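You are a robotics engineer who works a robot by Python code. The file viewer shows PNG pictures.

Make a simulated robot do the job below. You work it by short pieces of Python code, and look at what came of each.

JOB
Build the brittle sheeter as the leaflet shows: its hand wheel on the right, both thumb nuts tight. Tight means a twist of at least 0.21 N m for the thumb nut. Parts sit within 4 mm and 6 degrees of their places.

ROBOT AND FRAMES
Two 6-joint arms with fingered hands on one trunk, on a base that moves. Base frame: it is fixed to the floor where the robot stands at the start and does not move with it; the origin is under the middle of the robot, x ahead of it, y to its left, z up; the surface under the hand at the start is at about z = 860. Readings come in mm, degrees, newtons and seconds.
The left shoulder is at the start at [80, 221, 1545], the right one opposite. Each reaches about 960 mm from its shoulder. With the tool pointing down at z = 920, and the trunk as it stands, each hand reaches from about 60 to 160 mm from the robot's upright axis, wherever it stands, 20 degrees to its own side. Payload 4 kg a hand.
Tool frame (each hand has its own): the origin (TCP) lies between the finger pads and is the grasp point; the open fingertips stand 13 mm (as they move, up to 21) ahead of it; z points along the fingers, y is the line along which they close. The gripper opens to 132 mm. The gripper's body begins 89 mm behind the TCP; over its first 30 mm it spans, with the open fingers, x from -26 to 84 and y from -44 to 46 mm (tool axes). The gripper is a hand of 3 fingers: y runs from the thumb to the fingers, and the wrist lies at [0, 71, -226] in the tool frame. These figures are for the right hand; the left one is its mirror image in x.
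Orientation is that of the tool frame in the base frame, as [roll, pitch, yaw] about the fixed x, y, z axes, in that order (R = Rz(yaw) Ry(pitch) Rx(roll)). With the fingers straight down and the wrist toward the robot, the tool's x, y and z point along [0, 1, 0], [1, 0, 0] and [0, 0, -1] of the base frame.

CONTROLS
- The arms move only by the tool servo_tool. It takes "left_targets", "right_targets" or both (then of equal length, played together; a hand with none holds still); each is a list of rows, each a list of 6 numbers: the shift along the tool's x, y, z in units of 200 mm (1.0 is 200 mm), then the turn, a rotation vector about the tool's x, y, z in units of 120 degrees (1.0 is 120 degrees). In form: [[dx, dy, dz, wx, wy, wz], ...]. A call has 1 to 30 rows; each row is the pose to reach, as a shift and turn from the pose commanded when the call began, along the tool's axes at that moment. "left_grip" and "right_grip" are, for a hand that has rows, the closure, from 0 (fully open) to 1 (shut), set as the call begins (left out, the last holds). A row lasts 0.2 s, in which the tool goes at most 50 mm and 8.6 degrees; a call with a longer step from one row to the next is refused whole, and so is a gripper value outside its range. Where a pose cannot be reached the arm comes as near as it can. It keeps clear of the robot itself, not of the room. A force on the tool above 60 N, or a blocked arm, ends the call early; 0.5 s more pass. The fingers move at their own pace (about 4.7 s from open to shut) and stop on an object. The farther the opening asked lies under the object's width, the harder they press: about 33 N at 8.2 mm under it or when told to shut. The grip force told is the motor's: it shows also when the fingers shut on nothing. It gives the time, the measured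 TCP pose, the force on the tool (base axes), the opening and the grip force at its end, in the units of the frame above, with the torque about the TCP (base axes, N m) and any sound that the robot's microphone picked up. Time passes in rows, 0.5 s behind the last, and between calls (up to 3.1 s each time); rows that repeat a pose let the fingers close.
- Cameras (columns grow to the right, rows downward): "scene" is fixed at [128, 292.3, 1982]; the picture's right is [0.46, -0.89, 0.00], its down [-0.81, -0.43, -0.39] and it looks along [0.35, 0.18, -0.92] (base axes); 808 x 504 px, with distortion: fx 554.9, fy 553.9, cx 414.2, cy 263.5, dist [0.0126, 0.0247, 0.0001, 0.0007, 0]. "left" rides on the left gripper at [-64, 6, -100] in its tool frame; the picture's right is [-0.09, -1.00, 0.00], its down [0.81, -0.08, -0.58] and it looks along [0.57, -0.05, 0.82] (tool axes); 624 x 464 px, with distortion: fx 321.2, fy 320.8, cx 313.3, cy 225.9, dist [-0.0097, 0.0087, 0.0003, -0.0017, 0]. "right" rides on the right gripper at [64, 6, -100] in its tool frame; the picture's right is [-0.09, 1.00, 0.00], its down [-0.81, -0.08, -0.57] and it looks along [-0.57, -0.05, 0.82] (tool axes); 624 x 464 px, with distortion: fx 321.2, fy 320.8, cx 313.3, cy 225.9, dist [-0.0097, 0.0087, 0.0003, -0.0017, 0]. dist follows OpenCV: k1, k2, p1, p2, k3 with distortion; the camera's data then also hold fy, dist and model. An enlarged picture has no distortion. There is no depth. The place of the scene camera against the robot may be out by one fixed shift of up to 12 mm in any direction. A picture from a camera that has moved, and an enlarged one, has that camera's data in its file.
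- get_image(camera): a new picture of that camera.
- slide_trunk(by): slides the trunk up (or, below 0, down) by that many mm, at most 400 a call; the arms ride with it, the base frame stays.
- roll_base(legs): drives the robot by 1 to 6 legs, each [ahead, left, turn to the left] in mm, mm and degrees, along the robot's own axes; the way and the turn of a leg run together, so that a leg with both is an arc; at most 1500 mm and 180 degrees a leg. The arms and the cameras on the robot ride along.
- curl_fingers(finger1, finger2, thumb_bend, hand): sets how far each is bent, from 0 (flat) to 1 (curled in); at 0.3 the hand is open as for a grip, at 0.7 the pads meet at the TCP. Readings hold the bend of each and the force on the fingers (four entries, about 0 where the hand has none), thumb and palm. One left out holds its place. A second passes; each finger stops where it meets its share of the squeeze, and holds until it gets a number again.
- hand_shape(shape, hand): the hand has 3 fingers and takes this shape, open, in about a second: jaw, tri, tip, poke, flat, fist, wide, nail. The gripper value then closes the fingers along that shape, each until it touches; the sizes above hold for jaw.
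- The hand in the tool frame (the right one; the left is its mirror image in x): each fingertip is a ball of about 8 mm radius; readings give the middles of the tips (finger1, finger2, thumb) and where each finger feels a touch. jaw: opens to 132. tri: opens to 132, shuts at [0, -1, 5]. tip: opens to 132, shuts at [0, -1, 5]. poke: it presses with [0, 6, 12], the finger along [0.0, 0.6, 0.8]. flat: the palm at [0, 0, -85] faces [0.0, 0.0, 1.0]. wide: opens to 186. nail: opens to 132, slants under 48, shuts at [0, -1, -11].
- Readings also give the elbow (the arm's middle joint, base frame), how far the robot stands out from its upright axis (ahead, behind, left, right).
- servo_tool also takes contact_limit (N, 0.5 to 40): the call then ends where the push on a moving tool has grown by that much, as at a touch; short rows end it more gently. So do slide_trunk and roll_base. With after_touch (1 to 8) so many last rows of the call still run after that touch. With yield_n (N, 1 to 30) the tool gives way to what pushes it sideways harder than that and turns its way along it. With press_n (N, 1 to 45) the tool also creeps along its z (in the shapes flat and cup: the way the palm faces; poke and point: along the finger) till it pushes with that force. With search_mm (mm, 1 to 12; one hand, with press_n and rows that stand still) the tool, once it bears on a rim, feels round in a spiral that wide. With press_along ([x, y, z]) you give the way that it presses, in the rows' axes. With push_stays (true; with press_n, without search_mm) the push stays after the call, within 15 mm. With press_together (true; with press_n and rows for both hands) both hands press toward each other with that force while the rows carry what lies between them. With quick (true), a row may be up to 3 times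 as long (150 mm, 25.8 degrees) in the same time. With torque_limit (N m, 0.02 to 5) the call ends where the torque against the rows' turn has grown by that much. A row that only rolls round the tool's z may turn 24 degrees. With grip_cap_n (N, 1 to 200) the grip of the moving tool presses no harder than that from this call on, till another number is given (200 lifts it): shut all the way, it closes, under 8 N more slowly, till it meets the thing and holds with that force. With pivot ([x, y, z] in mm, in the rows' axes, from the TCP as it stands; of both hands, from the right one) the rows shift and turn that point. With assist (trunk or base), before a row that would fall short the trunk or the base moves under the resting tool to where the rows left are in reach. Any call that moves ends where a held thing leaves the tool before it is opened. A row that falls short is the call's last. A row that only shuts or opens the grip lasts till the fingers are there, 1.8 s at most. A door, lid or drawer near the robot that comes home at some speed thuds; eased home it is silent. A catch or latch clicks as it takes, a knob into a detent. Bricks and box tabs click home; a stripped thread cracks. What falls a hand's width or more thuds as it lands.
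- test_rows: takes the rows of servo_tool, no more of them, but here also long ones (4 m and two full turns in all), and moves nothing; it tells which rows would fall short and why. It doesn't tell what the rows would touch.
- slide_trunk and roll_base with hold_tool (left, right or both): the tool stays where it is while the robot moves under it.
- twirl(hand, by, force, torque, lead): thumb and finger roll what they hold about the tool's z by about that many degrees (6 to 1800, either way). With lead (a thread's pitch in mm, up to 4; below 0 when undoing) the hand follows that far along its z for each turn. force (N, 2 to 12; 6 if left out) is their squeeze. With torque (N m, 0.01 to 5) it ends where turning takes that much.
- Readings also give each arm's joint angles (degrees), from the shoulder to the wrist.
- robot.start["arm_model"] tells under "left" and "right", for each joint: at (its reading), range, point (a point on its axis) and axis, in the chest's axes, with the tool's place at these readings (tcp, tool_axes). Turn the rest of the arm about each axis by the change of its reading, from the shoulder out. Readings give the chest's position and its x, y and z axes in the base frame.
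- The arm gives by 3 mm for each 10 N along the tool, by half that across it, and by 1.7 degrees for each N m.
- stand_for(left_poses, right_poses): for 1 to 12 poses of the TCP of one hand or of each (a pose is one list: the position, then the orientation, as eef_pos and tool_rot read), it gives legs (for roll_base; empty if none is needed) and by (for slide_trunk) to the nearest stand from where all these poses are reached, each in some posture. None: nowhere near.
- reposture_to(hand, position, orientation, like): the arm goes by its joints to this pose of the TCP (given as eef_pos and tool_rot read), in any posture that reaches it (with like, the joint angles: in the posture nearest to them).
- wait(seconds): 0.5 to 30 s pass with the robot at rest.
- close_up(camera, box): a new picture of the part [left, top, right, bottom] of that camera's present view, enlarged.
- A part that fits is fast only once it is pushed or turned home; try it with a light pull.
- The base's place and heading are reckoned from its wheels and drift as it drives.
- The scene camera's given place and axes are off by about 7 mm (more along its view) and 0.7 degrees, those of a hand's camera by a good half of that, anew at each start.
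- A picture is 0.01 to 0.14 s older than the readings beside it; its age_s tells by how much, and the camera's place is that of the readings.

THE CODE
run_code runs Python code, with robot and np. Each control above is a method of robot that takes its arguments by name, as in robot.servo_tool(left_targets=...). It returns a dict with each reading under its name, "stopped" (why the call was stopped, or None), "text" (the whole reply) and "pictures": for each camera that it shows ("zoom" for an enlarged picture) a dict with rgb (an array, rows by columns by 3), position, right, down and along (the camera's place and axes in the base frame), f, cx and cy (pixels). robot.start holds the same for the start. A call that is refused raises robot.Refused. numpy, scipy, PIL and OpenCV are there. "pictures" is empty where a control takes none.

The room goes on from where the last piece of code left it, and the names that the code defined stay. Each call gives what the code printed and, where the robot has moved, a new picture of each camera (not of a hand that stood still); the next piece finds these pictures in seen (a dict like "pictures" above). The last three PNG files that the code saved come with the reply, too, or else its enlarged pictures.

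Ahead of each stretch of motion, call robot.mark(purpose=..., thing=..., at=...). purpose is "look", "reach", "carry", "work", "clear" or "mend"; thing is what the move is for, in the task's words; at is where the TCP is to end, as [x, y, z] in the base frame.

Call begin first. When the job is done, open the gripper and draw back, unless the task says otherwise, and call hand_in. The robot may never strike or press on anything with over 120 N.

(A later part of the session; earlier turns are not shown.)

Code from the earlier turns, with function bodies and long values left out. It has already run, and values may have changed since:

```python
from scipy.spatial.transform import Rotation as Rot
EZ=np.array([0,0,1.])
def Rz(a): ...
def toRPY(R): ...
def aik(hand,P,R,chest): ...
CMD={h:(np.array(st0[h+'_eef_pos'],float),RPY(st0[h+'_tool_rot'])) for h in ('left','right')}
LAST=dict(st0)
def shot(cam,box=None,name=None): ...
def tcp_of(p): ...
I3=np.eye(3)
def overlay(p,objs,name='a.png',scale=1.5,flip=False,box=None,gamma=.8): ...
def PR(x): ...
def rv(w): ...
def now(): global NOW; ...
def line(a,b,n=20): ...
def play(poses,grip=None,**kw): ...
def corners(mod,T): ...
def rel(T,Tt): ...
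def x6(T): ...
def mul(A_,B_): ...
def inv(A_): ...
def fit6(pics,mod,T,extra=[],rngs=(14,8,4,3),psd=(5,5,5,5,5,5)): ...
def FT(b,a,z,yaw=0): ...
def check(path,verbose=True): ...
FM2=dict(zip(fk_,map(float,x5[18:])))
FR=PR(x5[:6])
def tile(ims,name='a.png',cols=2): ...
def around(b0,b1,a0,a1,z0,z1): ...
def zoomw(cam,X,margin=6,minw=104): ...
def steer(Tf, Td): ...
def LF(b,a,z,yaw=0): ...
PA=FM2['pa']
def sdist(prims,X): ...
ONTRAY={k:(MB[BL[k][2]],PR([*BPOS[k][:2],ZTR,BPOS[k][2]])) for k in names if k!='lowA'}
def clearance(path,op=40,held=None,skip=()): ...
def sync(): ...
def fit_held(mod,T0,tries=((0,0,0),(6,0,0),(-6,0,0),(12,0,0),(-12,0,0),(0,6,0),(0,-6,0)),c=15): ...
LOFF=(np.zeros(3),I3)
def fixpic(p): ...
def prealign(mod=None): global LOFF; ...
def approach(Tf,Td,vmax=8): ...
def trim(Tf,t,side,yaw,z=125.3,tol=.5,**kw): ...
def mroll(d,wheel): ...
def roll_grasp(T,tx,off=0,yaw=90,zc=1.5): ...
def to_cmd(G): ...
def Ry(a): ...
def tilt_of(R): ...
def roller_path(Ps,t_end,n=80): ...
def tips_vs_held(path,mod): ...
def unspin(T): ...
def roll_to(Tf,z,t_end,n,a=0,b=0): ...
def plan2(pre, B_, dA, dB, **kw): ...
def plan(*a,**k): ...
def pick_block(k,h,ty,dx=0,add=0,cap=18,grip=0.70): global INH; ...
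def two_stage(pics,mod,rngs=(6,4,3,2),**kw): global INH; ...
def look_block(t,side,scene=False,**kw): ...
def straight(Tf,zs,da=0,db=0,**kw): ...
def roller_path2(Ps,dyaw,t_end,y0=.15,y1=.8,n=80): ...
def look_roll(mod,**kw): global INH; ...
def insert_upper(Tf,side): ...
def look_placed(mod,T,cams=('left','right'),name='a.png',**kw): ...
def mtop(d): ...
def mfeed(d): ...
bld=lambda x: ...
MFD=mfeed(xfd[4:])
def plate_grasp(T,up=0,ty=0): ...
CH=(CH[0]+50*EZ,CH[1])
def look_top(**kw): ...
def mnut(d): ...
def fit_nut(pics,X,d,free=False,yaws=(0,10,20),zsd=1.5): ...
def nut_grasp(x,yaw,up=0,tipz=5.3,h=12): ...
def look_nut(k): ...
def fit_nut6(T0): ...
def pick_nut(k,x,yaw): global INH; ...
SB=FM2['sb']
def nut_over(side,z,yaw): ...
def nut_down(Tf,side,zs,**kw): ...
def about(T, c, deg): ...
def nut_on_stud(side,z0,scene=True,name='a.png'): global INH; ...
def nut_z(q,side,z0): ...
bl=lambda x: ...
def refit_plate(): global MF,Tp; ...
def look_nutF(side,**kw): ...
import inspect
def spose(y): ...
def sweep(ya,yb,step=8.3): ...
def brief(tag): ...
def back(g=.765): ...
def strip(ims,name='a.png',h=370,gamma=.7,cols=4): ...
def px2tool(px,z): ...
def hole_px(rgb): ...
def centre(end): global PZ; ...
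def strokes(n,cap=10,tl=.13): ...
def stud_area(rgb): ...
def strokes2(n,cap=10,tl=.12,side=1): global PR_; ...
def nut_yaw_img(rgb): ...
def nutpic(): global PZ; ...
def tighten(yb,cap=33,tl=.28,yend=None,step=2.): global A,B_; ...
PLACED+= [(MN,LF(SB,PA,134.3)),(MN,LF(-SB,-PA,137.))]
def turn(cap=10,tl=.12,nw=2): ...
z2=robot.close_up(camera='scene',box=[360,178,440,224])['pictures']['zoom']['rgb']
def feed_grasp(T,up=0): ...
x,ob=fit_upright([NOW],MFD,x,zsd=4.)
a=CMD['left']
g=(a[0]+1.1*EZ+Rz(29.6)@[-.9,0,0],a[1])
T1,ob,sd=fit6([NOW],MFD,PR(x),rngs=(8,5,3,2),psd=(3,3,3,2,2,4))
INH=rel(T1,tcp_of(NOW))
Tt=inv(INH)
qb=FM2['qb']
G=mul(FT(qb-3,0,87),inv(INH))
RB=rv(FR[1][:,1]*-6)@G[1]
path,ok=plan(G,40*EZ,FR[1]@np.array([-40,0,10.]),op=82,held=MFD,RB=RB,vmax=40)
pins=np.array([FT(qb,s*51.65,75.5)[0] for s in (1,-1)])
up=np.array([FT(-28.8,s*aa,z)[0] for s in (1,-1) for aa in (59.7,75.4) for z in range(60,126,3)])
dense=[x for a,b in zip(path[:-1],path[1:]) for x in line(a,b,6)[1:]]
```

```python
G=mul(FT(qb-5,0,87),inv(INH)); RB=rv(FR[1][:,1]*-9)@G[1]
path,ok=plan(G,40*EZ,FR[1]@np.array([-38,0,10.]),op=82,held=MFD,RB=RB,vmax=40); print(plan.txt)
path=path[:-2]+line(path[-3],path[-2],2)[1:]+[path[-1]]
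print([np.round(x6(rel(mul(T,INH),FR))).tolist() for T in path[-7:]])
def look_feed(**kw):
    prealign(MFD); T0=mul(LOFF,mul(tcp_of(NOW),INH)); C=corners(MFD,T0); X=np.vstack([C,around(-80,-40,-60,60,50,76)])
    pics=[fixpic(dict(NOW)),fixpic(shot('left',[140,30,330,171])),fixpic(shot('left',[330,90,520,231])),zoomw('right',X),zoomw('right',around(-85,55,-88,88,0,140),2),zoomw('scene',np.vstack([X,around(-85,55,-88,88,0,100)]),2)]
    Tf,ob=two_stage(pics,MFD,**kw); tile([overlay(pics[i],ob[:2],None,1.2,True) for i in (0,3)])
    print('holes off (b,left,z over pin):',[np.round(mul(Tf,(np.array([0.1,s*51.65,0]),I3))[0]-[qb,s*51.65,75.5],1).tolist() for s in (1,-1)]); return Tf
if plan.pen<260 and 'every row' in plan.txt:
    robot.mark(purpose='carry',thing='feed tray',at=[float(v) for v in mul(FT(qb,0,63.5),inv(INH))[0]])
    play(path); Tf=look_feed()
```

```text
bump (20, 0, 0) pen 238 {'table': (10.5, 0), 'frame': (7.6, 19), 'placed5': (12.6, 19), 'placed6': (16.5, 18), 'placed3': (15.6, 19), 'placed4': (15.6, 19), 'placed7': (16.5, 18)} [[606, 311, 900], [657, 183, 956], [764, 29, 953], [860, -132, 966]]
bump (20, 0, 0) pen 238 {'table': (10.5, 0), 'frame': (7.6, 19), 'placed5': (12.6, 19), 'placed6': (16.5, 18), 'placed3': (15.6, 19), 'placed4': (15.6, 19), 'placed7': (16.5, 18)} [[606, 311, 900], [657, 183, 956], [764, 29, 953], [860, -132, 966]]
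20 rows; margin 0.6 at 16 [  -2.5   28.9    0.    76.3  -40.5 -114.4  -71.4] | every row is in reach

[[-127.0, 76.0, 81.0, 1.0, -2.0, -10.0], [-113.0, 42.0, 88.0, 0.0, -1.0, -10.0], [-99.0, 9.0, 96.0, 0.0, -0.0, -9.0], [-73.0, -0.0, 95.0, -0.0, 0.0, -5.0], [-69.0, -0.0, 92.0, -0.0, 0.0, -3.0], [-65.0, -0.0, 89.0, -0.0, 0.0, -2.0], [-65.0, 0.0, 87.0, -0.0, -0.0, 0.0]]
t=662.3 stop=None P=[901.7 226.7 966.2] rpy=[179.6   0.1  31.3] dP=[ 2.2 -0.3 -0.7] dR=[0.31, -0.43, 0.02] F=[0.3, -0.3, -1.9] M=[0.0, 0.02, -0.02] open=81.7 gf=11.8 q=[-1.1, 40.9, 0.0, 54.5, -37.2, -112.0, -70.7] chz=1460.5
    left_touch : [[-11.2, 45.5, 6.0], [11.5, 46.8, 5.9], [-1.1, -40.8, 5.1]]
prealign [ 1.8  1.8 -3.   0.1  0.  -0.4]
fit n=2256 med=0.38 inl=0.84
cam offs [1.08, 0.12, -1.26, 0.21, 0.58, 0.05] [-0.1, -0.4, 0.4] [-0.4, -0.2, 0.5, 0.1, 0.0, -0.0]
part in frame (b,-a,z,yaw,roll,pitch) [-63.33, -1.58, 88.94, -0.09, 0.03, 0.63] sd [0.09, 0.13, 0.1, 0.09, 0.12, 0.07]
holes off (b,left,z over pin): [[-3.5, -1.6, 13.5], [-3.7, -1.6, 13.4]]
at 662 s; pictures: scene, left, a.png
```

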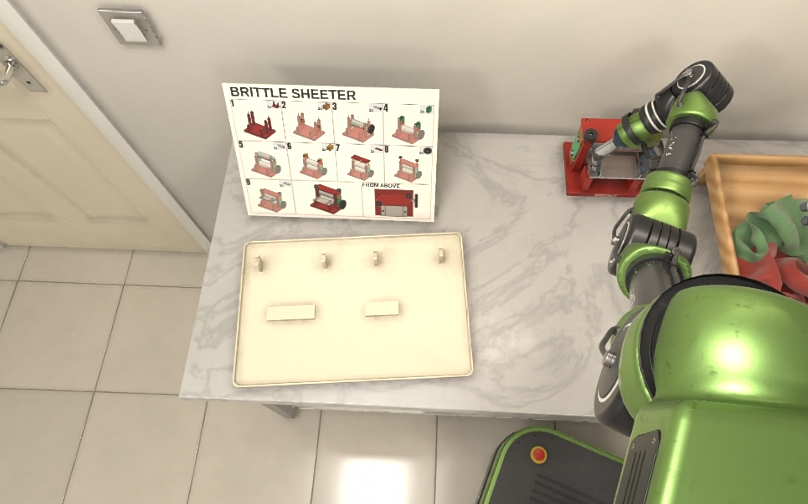

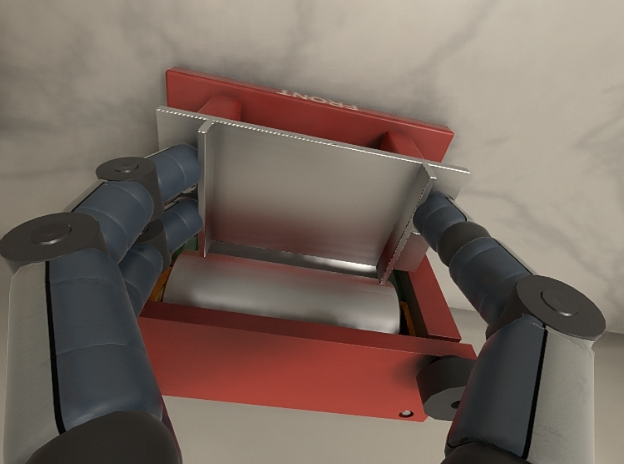

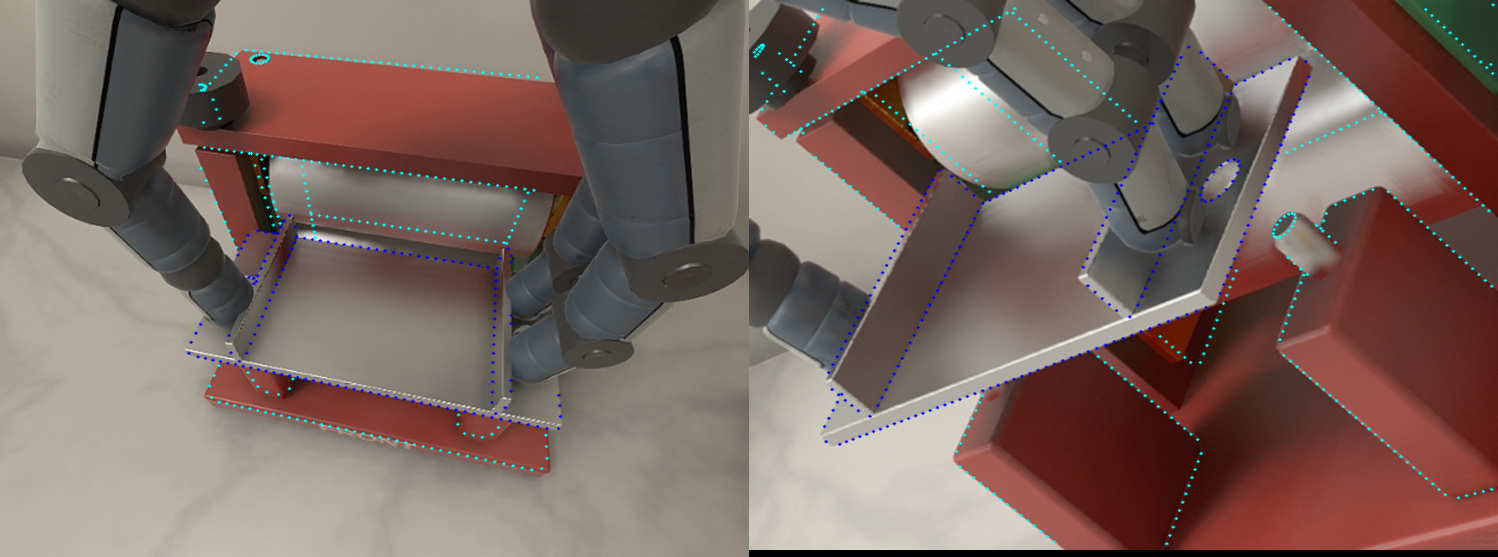

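```python
Tf=(Tf[0],Rz(toRPY(Tf[1])[2])@rv(np.array([0,.3,0])))
play([steer(Tf,LF(qb+db,da,z)) for db,da,z in ((-2,.8,85.5),(-.5,.1,81),(-.2,0,78.5))]); Tf=look_feed()
```

```text
t=663.9 stop=None P=[903.8 229.4 956.8] rpy=[179.6   0.   31.3] dP=[ 1.9 -0.4  0.4] dR=[0.16, -0.25, -0.14] F=[0.1, 0.9, -2.6] M=[0.0, 0.0, -0.04] open=81.7 gf=11.9 q=[-0.9, 41.6, 0.0, 51.6, -36.8, -109.9, -69.4] chz=1460.5
    left_touch : [[-11.1, 45.6, 6.8], [11.7, 47.5, 5.1], [-1.5, -40.8, 3.8]]
prealign [ 1.4  1.4 -2.   0.  -0.  -0.4]
fit n=2183 med=0.37 inl=0.86
cam offs [1.61, 0.91, -2.05, -0.27, 0.82, -0.04] [0.0, 0.2, -0.1] [-0.5, -0.3, 0.7, 0.2, 0.0, 0.0]
part in frame (b,-a,z,yaw,roll,pitch) [-59.29, 0.67, 78.28, -0.08, -0.03, 0.64] sd [0.08, 0.12, 0.09, 0.1, 0.12, 0.07]
holes off (b,left,z over pin): [[0.5, 0.7, 2.7], [0.3, 0.7, 2.8]]
at 664 s; pictures: scene, left, a.png
```

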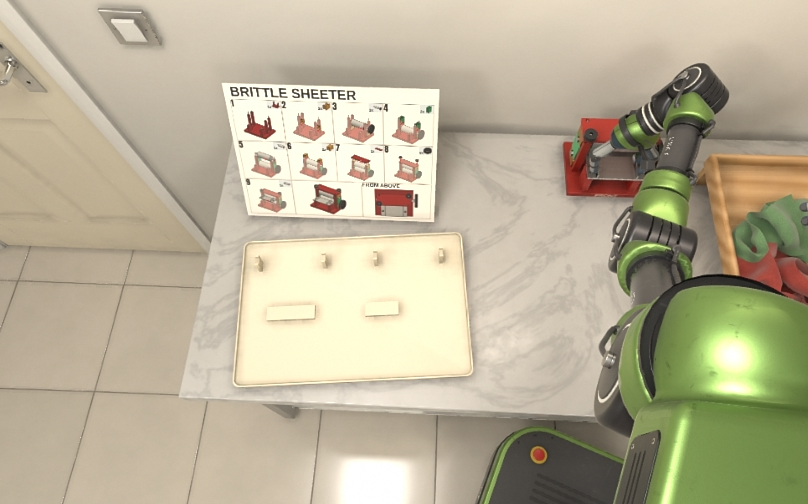

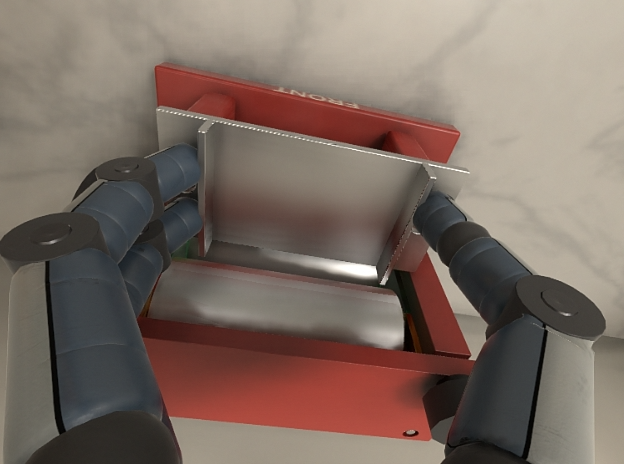

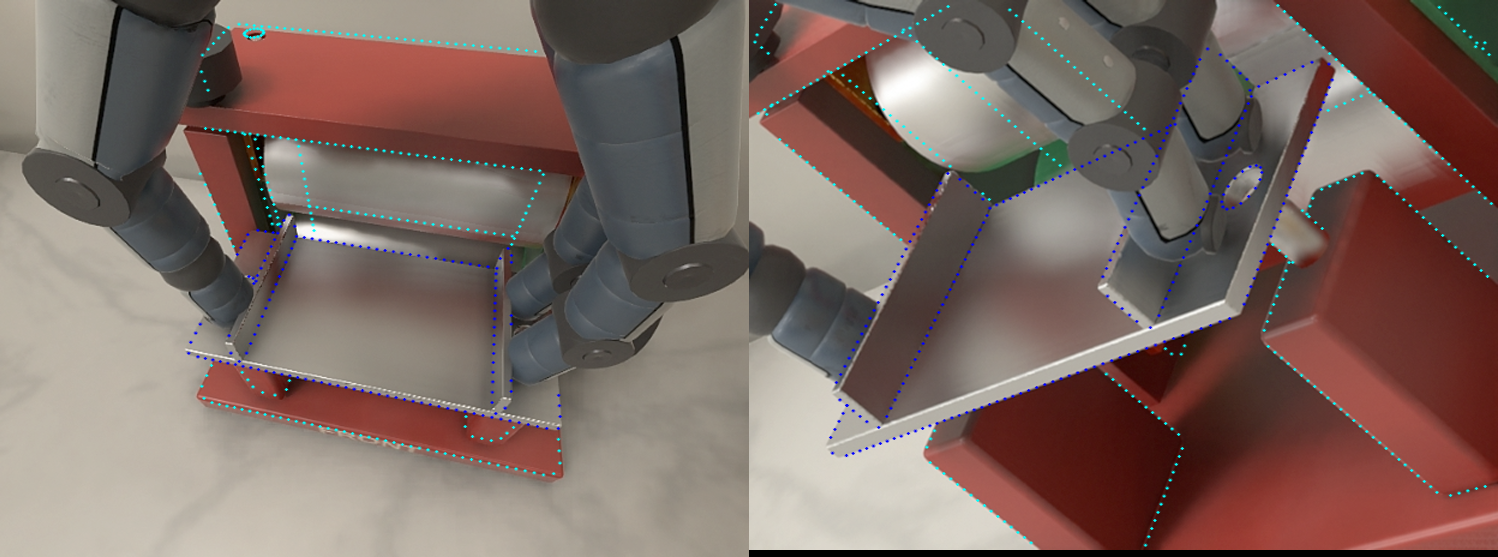

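```python
straight(Tf,[76,73,70,67,64.5,63.0],da=.6,db=-.4,contact_limit=4); Tf=look_feed()
```

```text
t=665.4 stop=None P=[903.7 229.8 941.9] rpy=[179.5   0.   31.3] dP=[1.9 0.8 0.8] dR=[0.11, -0.3, -0.14] F=[-0.7, -0.9, -1.5] M=[-0.04, -0.03, -0.02] open=81.7 gf=12.1 q=[-0.9, 41.7, 0.0, 49.0, -36.2, -108.0, -67.8] chz=1460.5
    left_touch : [[-12.0, 44.9, 7.4], [12.2, 48.3, 5.8], [-1.1, -41.1, 4.0]]
prealign [ 0.3 -0.1 -1.6 -0.  -0.  -0. ]
fit n=2178 med=0.34 inl=0.88
cam offs [-0.02, -0.07, 0.15, 0.06, 0.02, 0.01] [-0.0, -0.0, 0.1] [-0.3, -0.0, 0.3, -0.0, 0.0, -0.0]
part in frame (b,-a,z,yaw,roll,pitch) [-59.75, 0.53, 63.83, 0.03, 0.08, -0.28] sd [0.07, 0.1, 0.08, 0.09, 0.11, 0.06]
holes off (b,left,z over pin): [[-0.1, 0.5, -11.6], [-0.0, 0.5, -11.7]]
at 665 s; pictures: scene, left, a.png
```

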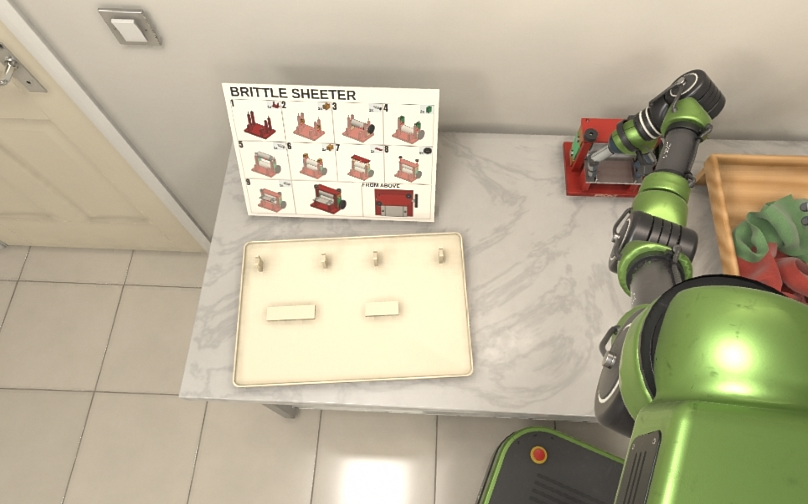

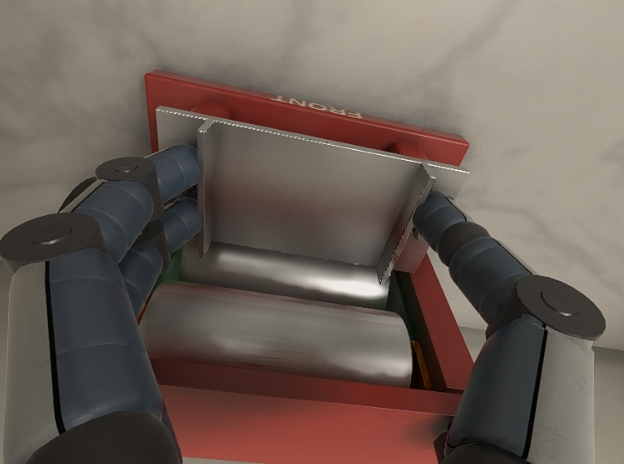

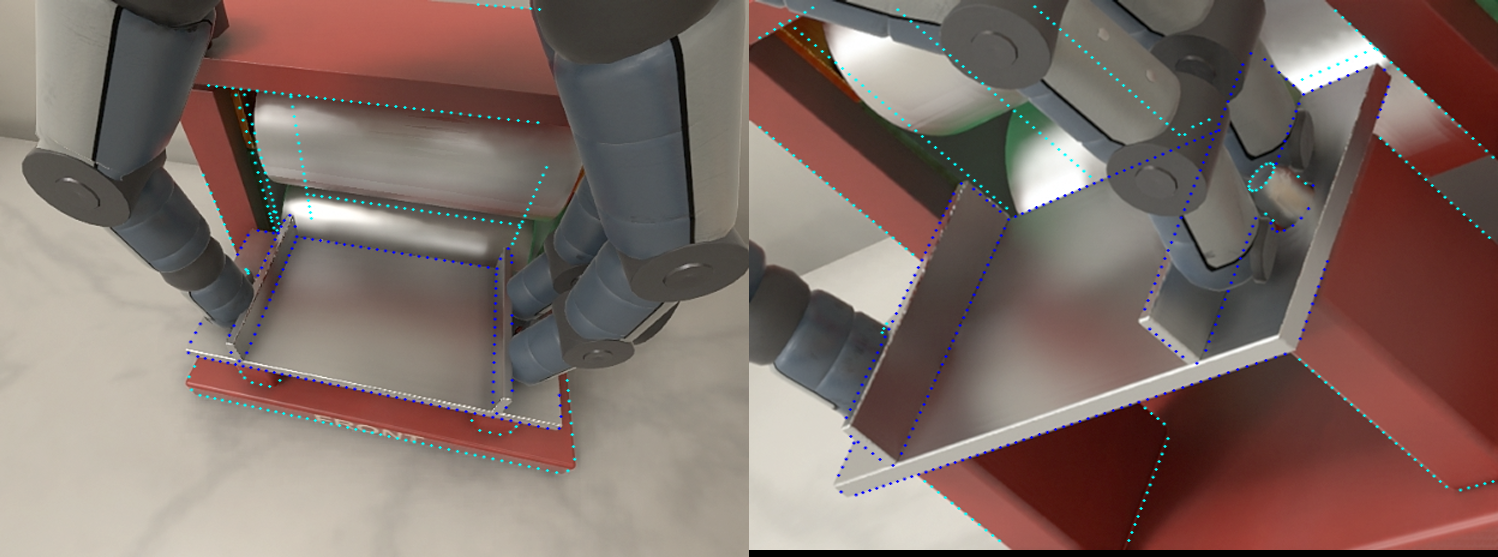

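```python
PLACED.append((MFD,LF(qb,0,63.54)))
a=CMD['left']; Pe=FT(-200,-25,150)[0]; Re=rv(FR[1][:,1]*-28)@Rz(-10)@a[1]
n=10; path=[]
for k in range(1,n+1):
    t=k/n; s=t*t*(3-2*t)*.6+.4*t
    C=[a[0],a[0]+48*EZ,a[0]+50*EZ+FR[1]@[-15,0,0],Pe]; P=(1-s)**3*C[0]+3*(1-s)**2*s*C[1]+3*(1-s)*s*s*C[2]+s**3*C[3]
    w=np.clip((s-.15)/.85,0,1)**1.3; path.append((P,Rot.from_rotvec(w*Rot.from_matrix(Re@a[1].T).as_rotvec()).as_matrix()@a[1]))
print([np.round(rel(T,FR)[0]).tolist() for T in path]); c=clearance(path,94); ok=check(path)
if ok and min(v[0] for v in c.values())>0:
    robot.mark(purpose='clear',thing='feed tray',at=[float(v) for v in Pe])
    play([a]*3+path,1-94/132)
```

```text
[[-69.0, 2.0, 89.0], [-70.0, 2.0, 99.0], [-73.0, 2.0, 110.0], [-80.0, 3.0, 119.0], [-91.0, 5.0, 127.0], [-108.0, 8.0, 133.0], [-131.0, 12.0, 138.0], [-156.0, 17.0, 143.0], [-181.0, 21.0, 147.0], [-200.0, 25.0, 150.0]]
clearance {'frame': (-0.4, 0), 'placed4': (19.1, 0), 'placed5': (15.6, 0), 'placed6': (19.1, 0), 'placed10': (-0.2, 0)}
10 rows; margin 2.6 at 4 [  -2.8   31.8    0.    73.3  -42.  -112.4  -73.9] | every row is in reach
at 665 s; pictures: scene
```

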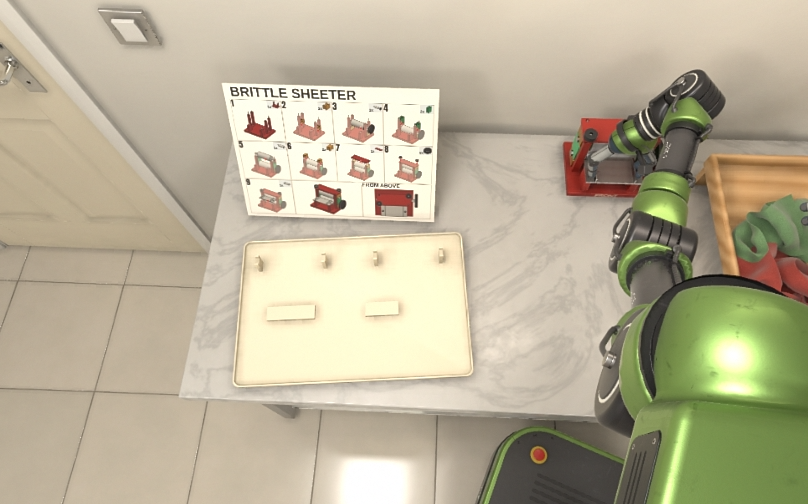

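```python
sv=CMD['left']; CMD['left']=path[0]; c=clearance(path[1:],100); CMD['left']=sv
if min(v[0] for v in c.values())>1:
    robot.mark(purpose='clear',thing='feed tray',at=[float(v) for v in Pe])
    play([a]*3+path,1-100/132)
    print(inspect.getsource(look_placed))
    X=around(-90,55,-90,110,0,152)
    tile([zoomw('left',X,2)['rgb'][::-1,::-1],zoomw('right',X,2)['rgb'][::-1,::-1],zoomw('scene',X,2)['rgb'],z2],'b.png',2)
```

```text
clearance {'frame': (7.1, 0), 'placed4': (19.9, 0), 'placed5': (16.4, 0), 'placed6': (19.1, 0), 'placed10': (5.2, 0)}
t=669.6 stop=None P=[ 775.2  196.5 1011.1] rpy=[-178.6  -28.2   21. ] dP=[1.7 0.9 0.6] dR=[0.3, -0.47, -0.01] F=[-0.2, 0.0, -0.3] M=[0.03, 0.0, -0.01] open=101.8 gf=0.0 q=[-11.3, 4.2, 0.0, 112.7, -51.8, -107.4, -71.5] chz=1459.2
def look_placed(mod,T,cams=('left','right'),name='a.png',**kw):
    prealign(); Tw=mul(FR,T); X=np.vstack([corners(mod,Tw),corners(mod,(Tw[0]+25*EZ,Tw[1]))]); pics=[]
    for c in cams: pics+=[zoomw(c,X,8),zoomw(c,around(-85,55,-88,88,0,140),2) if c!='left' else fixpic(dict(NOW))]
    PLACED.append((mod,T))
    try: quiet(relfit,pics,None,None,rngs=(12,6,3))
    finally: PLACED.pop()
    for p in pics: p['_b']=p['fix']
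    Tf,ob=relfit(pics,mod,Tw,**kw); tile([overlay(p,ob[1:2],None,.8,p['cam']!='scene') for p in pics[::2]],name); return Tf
at 670 s; pictures: scene, left, b.png
```

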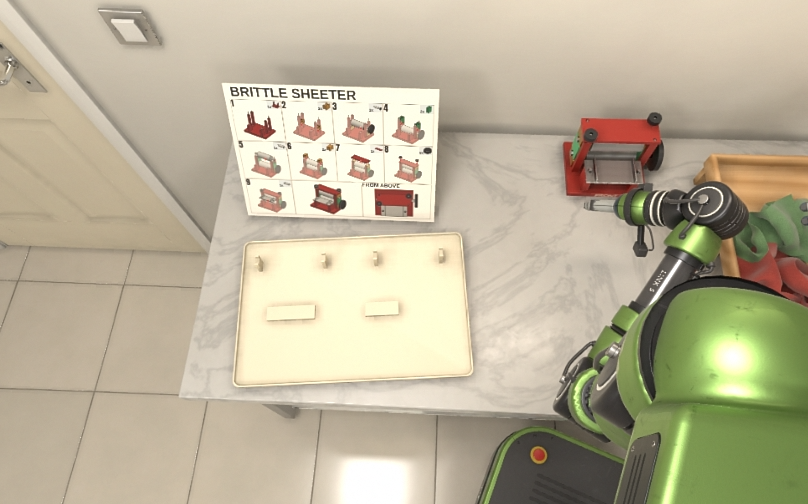

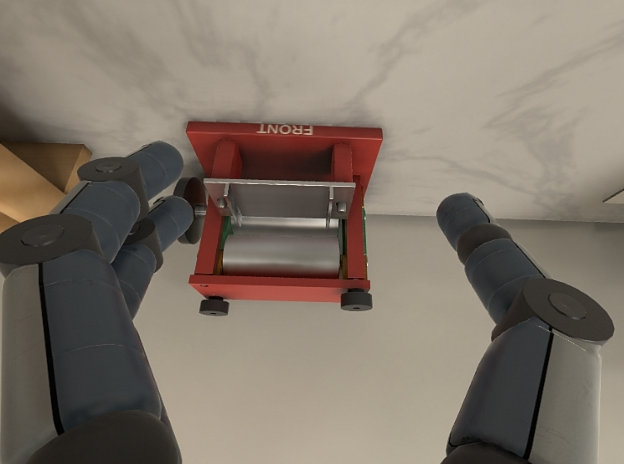

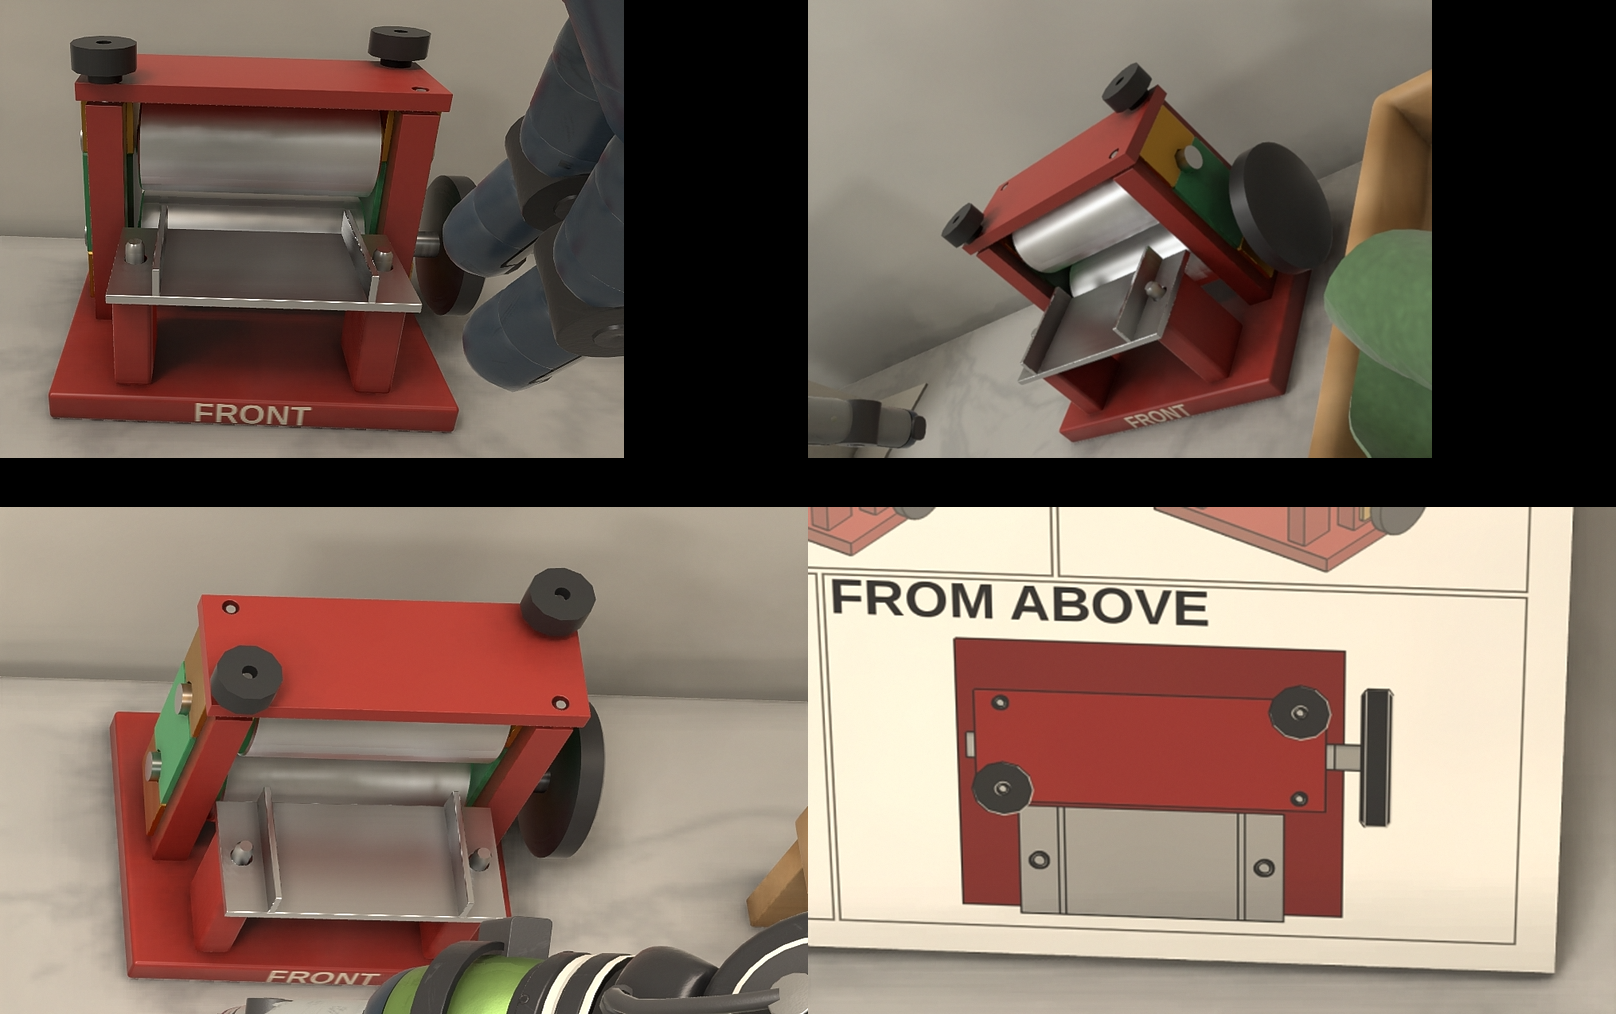

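```python
it=PLACED.pop(); Tf=look_placed(MFD,it[1],name='c.png'); PLACED.append(it)
print('tray off its place',np.round(Tf[0]-it[1][0],2))
ims_=[zoomw(c,around(s*SB-14,s*SB+14,s*PA-14,s*PA+14,122,151),3)['rgb'][::-1,::-1] for c in ('left','right') for s in (-1,1)]
strip(ims_,'d.png',h=400,cols=2,gamma=.55)
```

```text
prealign [ 0.4 -0.4 -0.8 -0.2  0.1  0. ]
fit n=1977 med=0.38 inl=0.90
cam offs [-0.38, -0.08, 0.05, -0.04, -0.14, -0.1] [0.1, 0.4, -0.1] [0.0, 0.0, 0.0, 0.0, 0.0, 0.0]
part in frame (b,-a,z,yaw,roll,pitch) [-59.41, -0.21, 64.08, 0.34, -0.11, -0.26] sd [0.1, 0.11, 0.09, 0.09, 0.11, 0.11]
tray off its place [ 0.2 -0.2  0.5]
at 670 s; pictures: c.png, d.png
```

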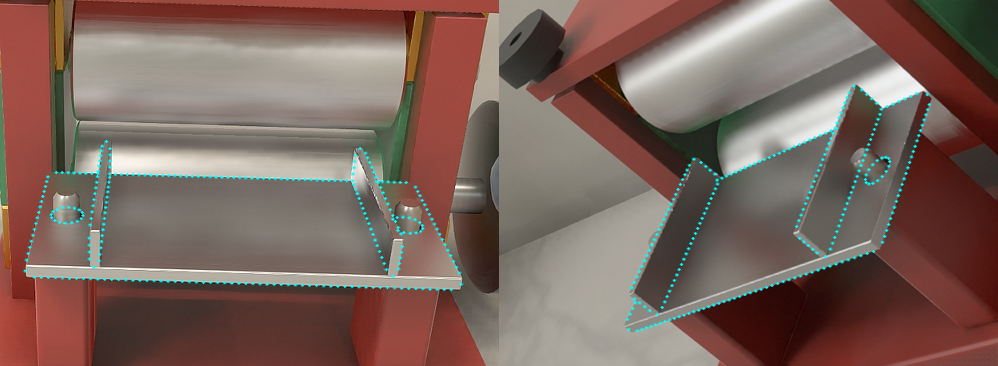

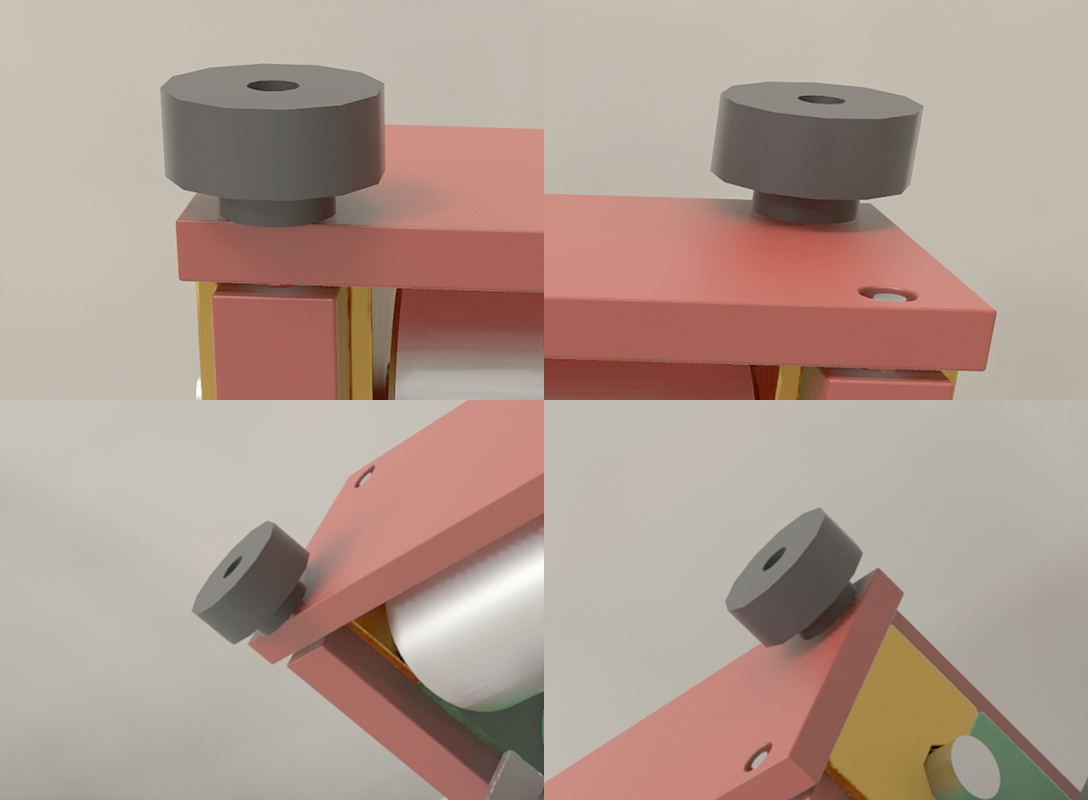

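Request:
hand_in()

```text
Handed in.
```

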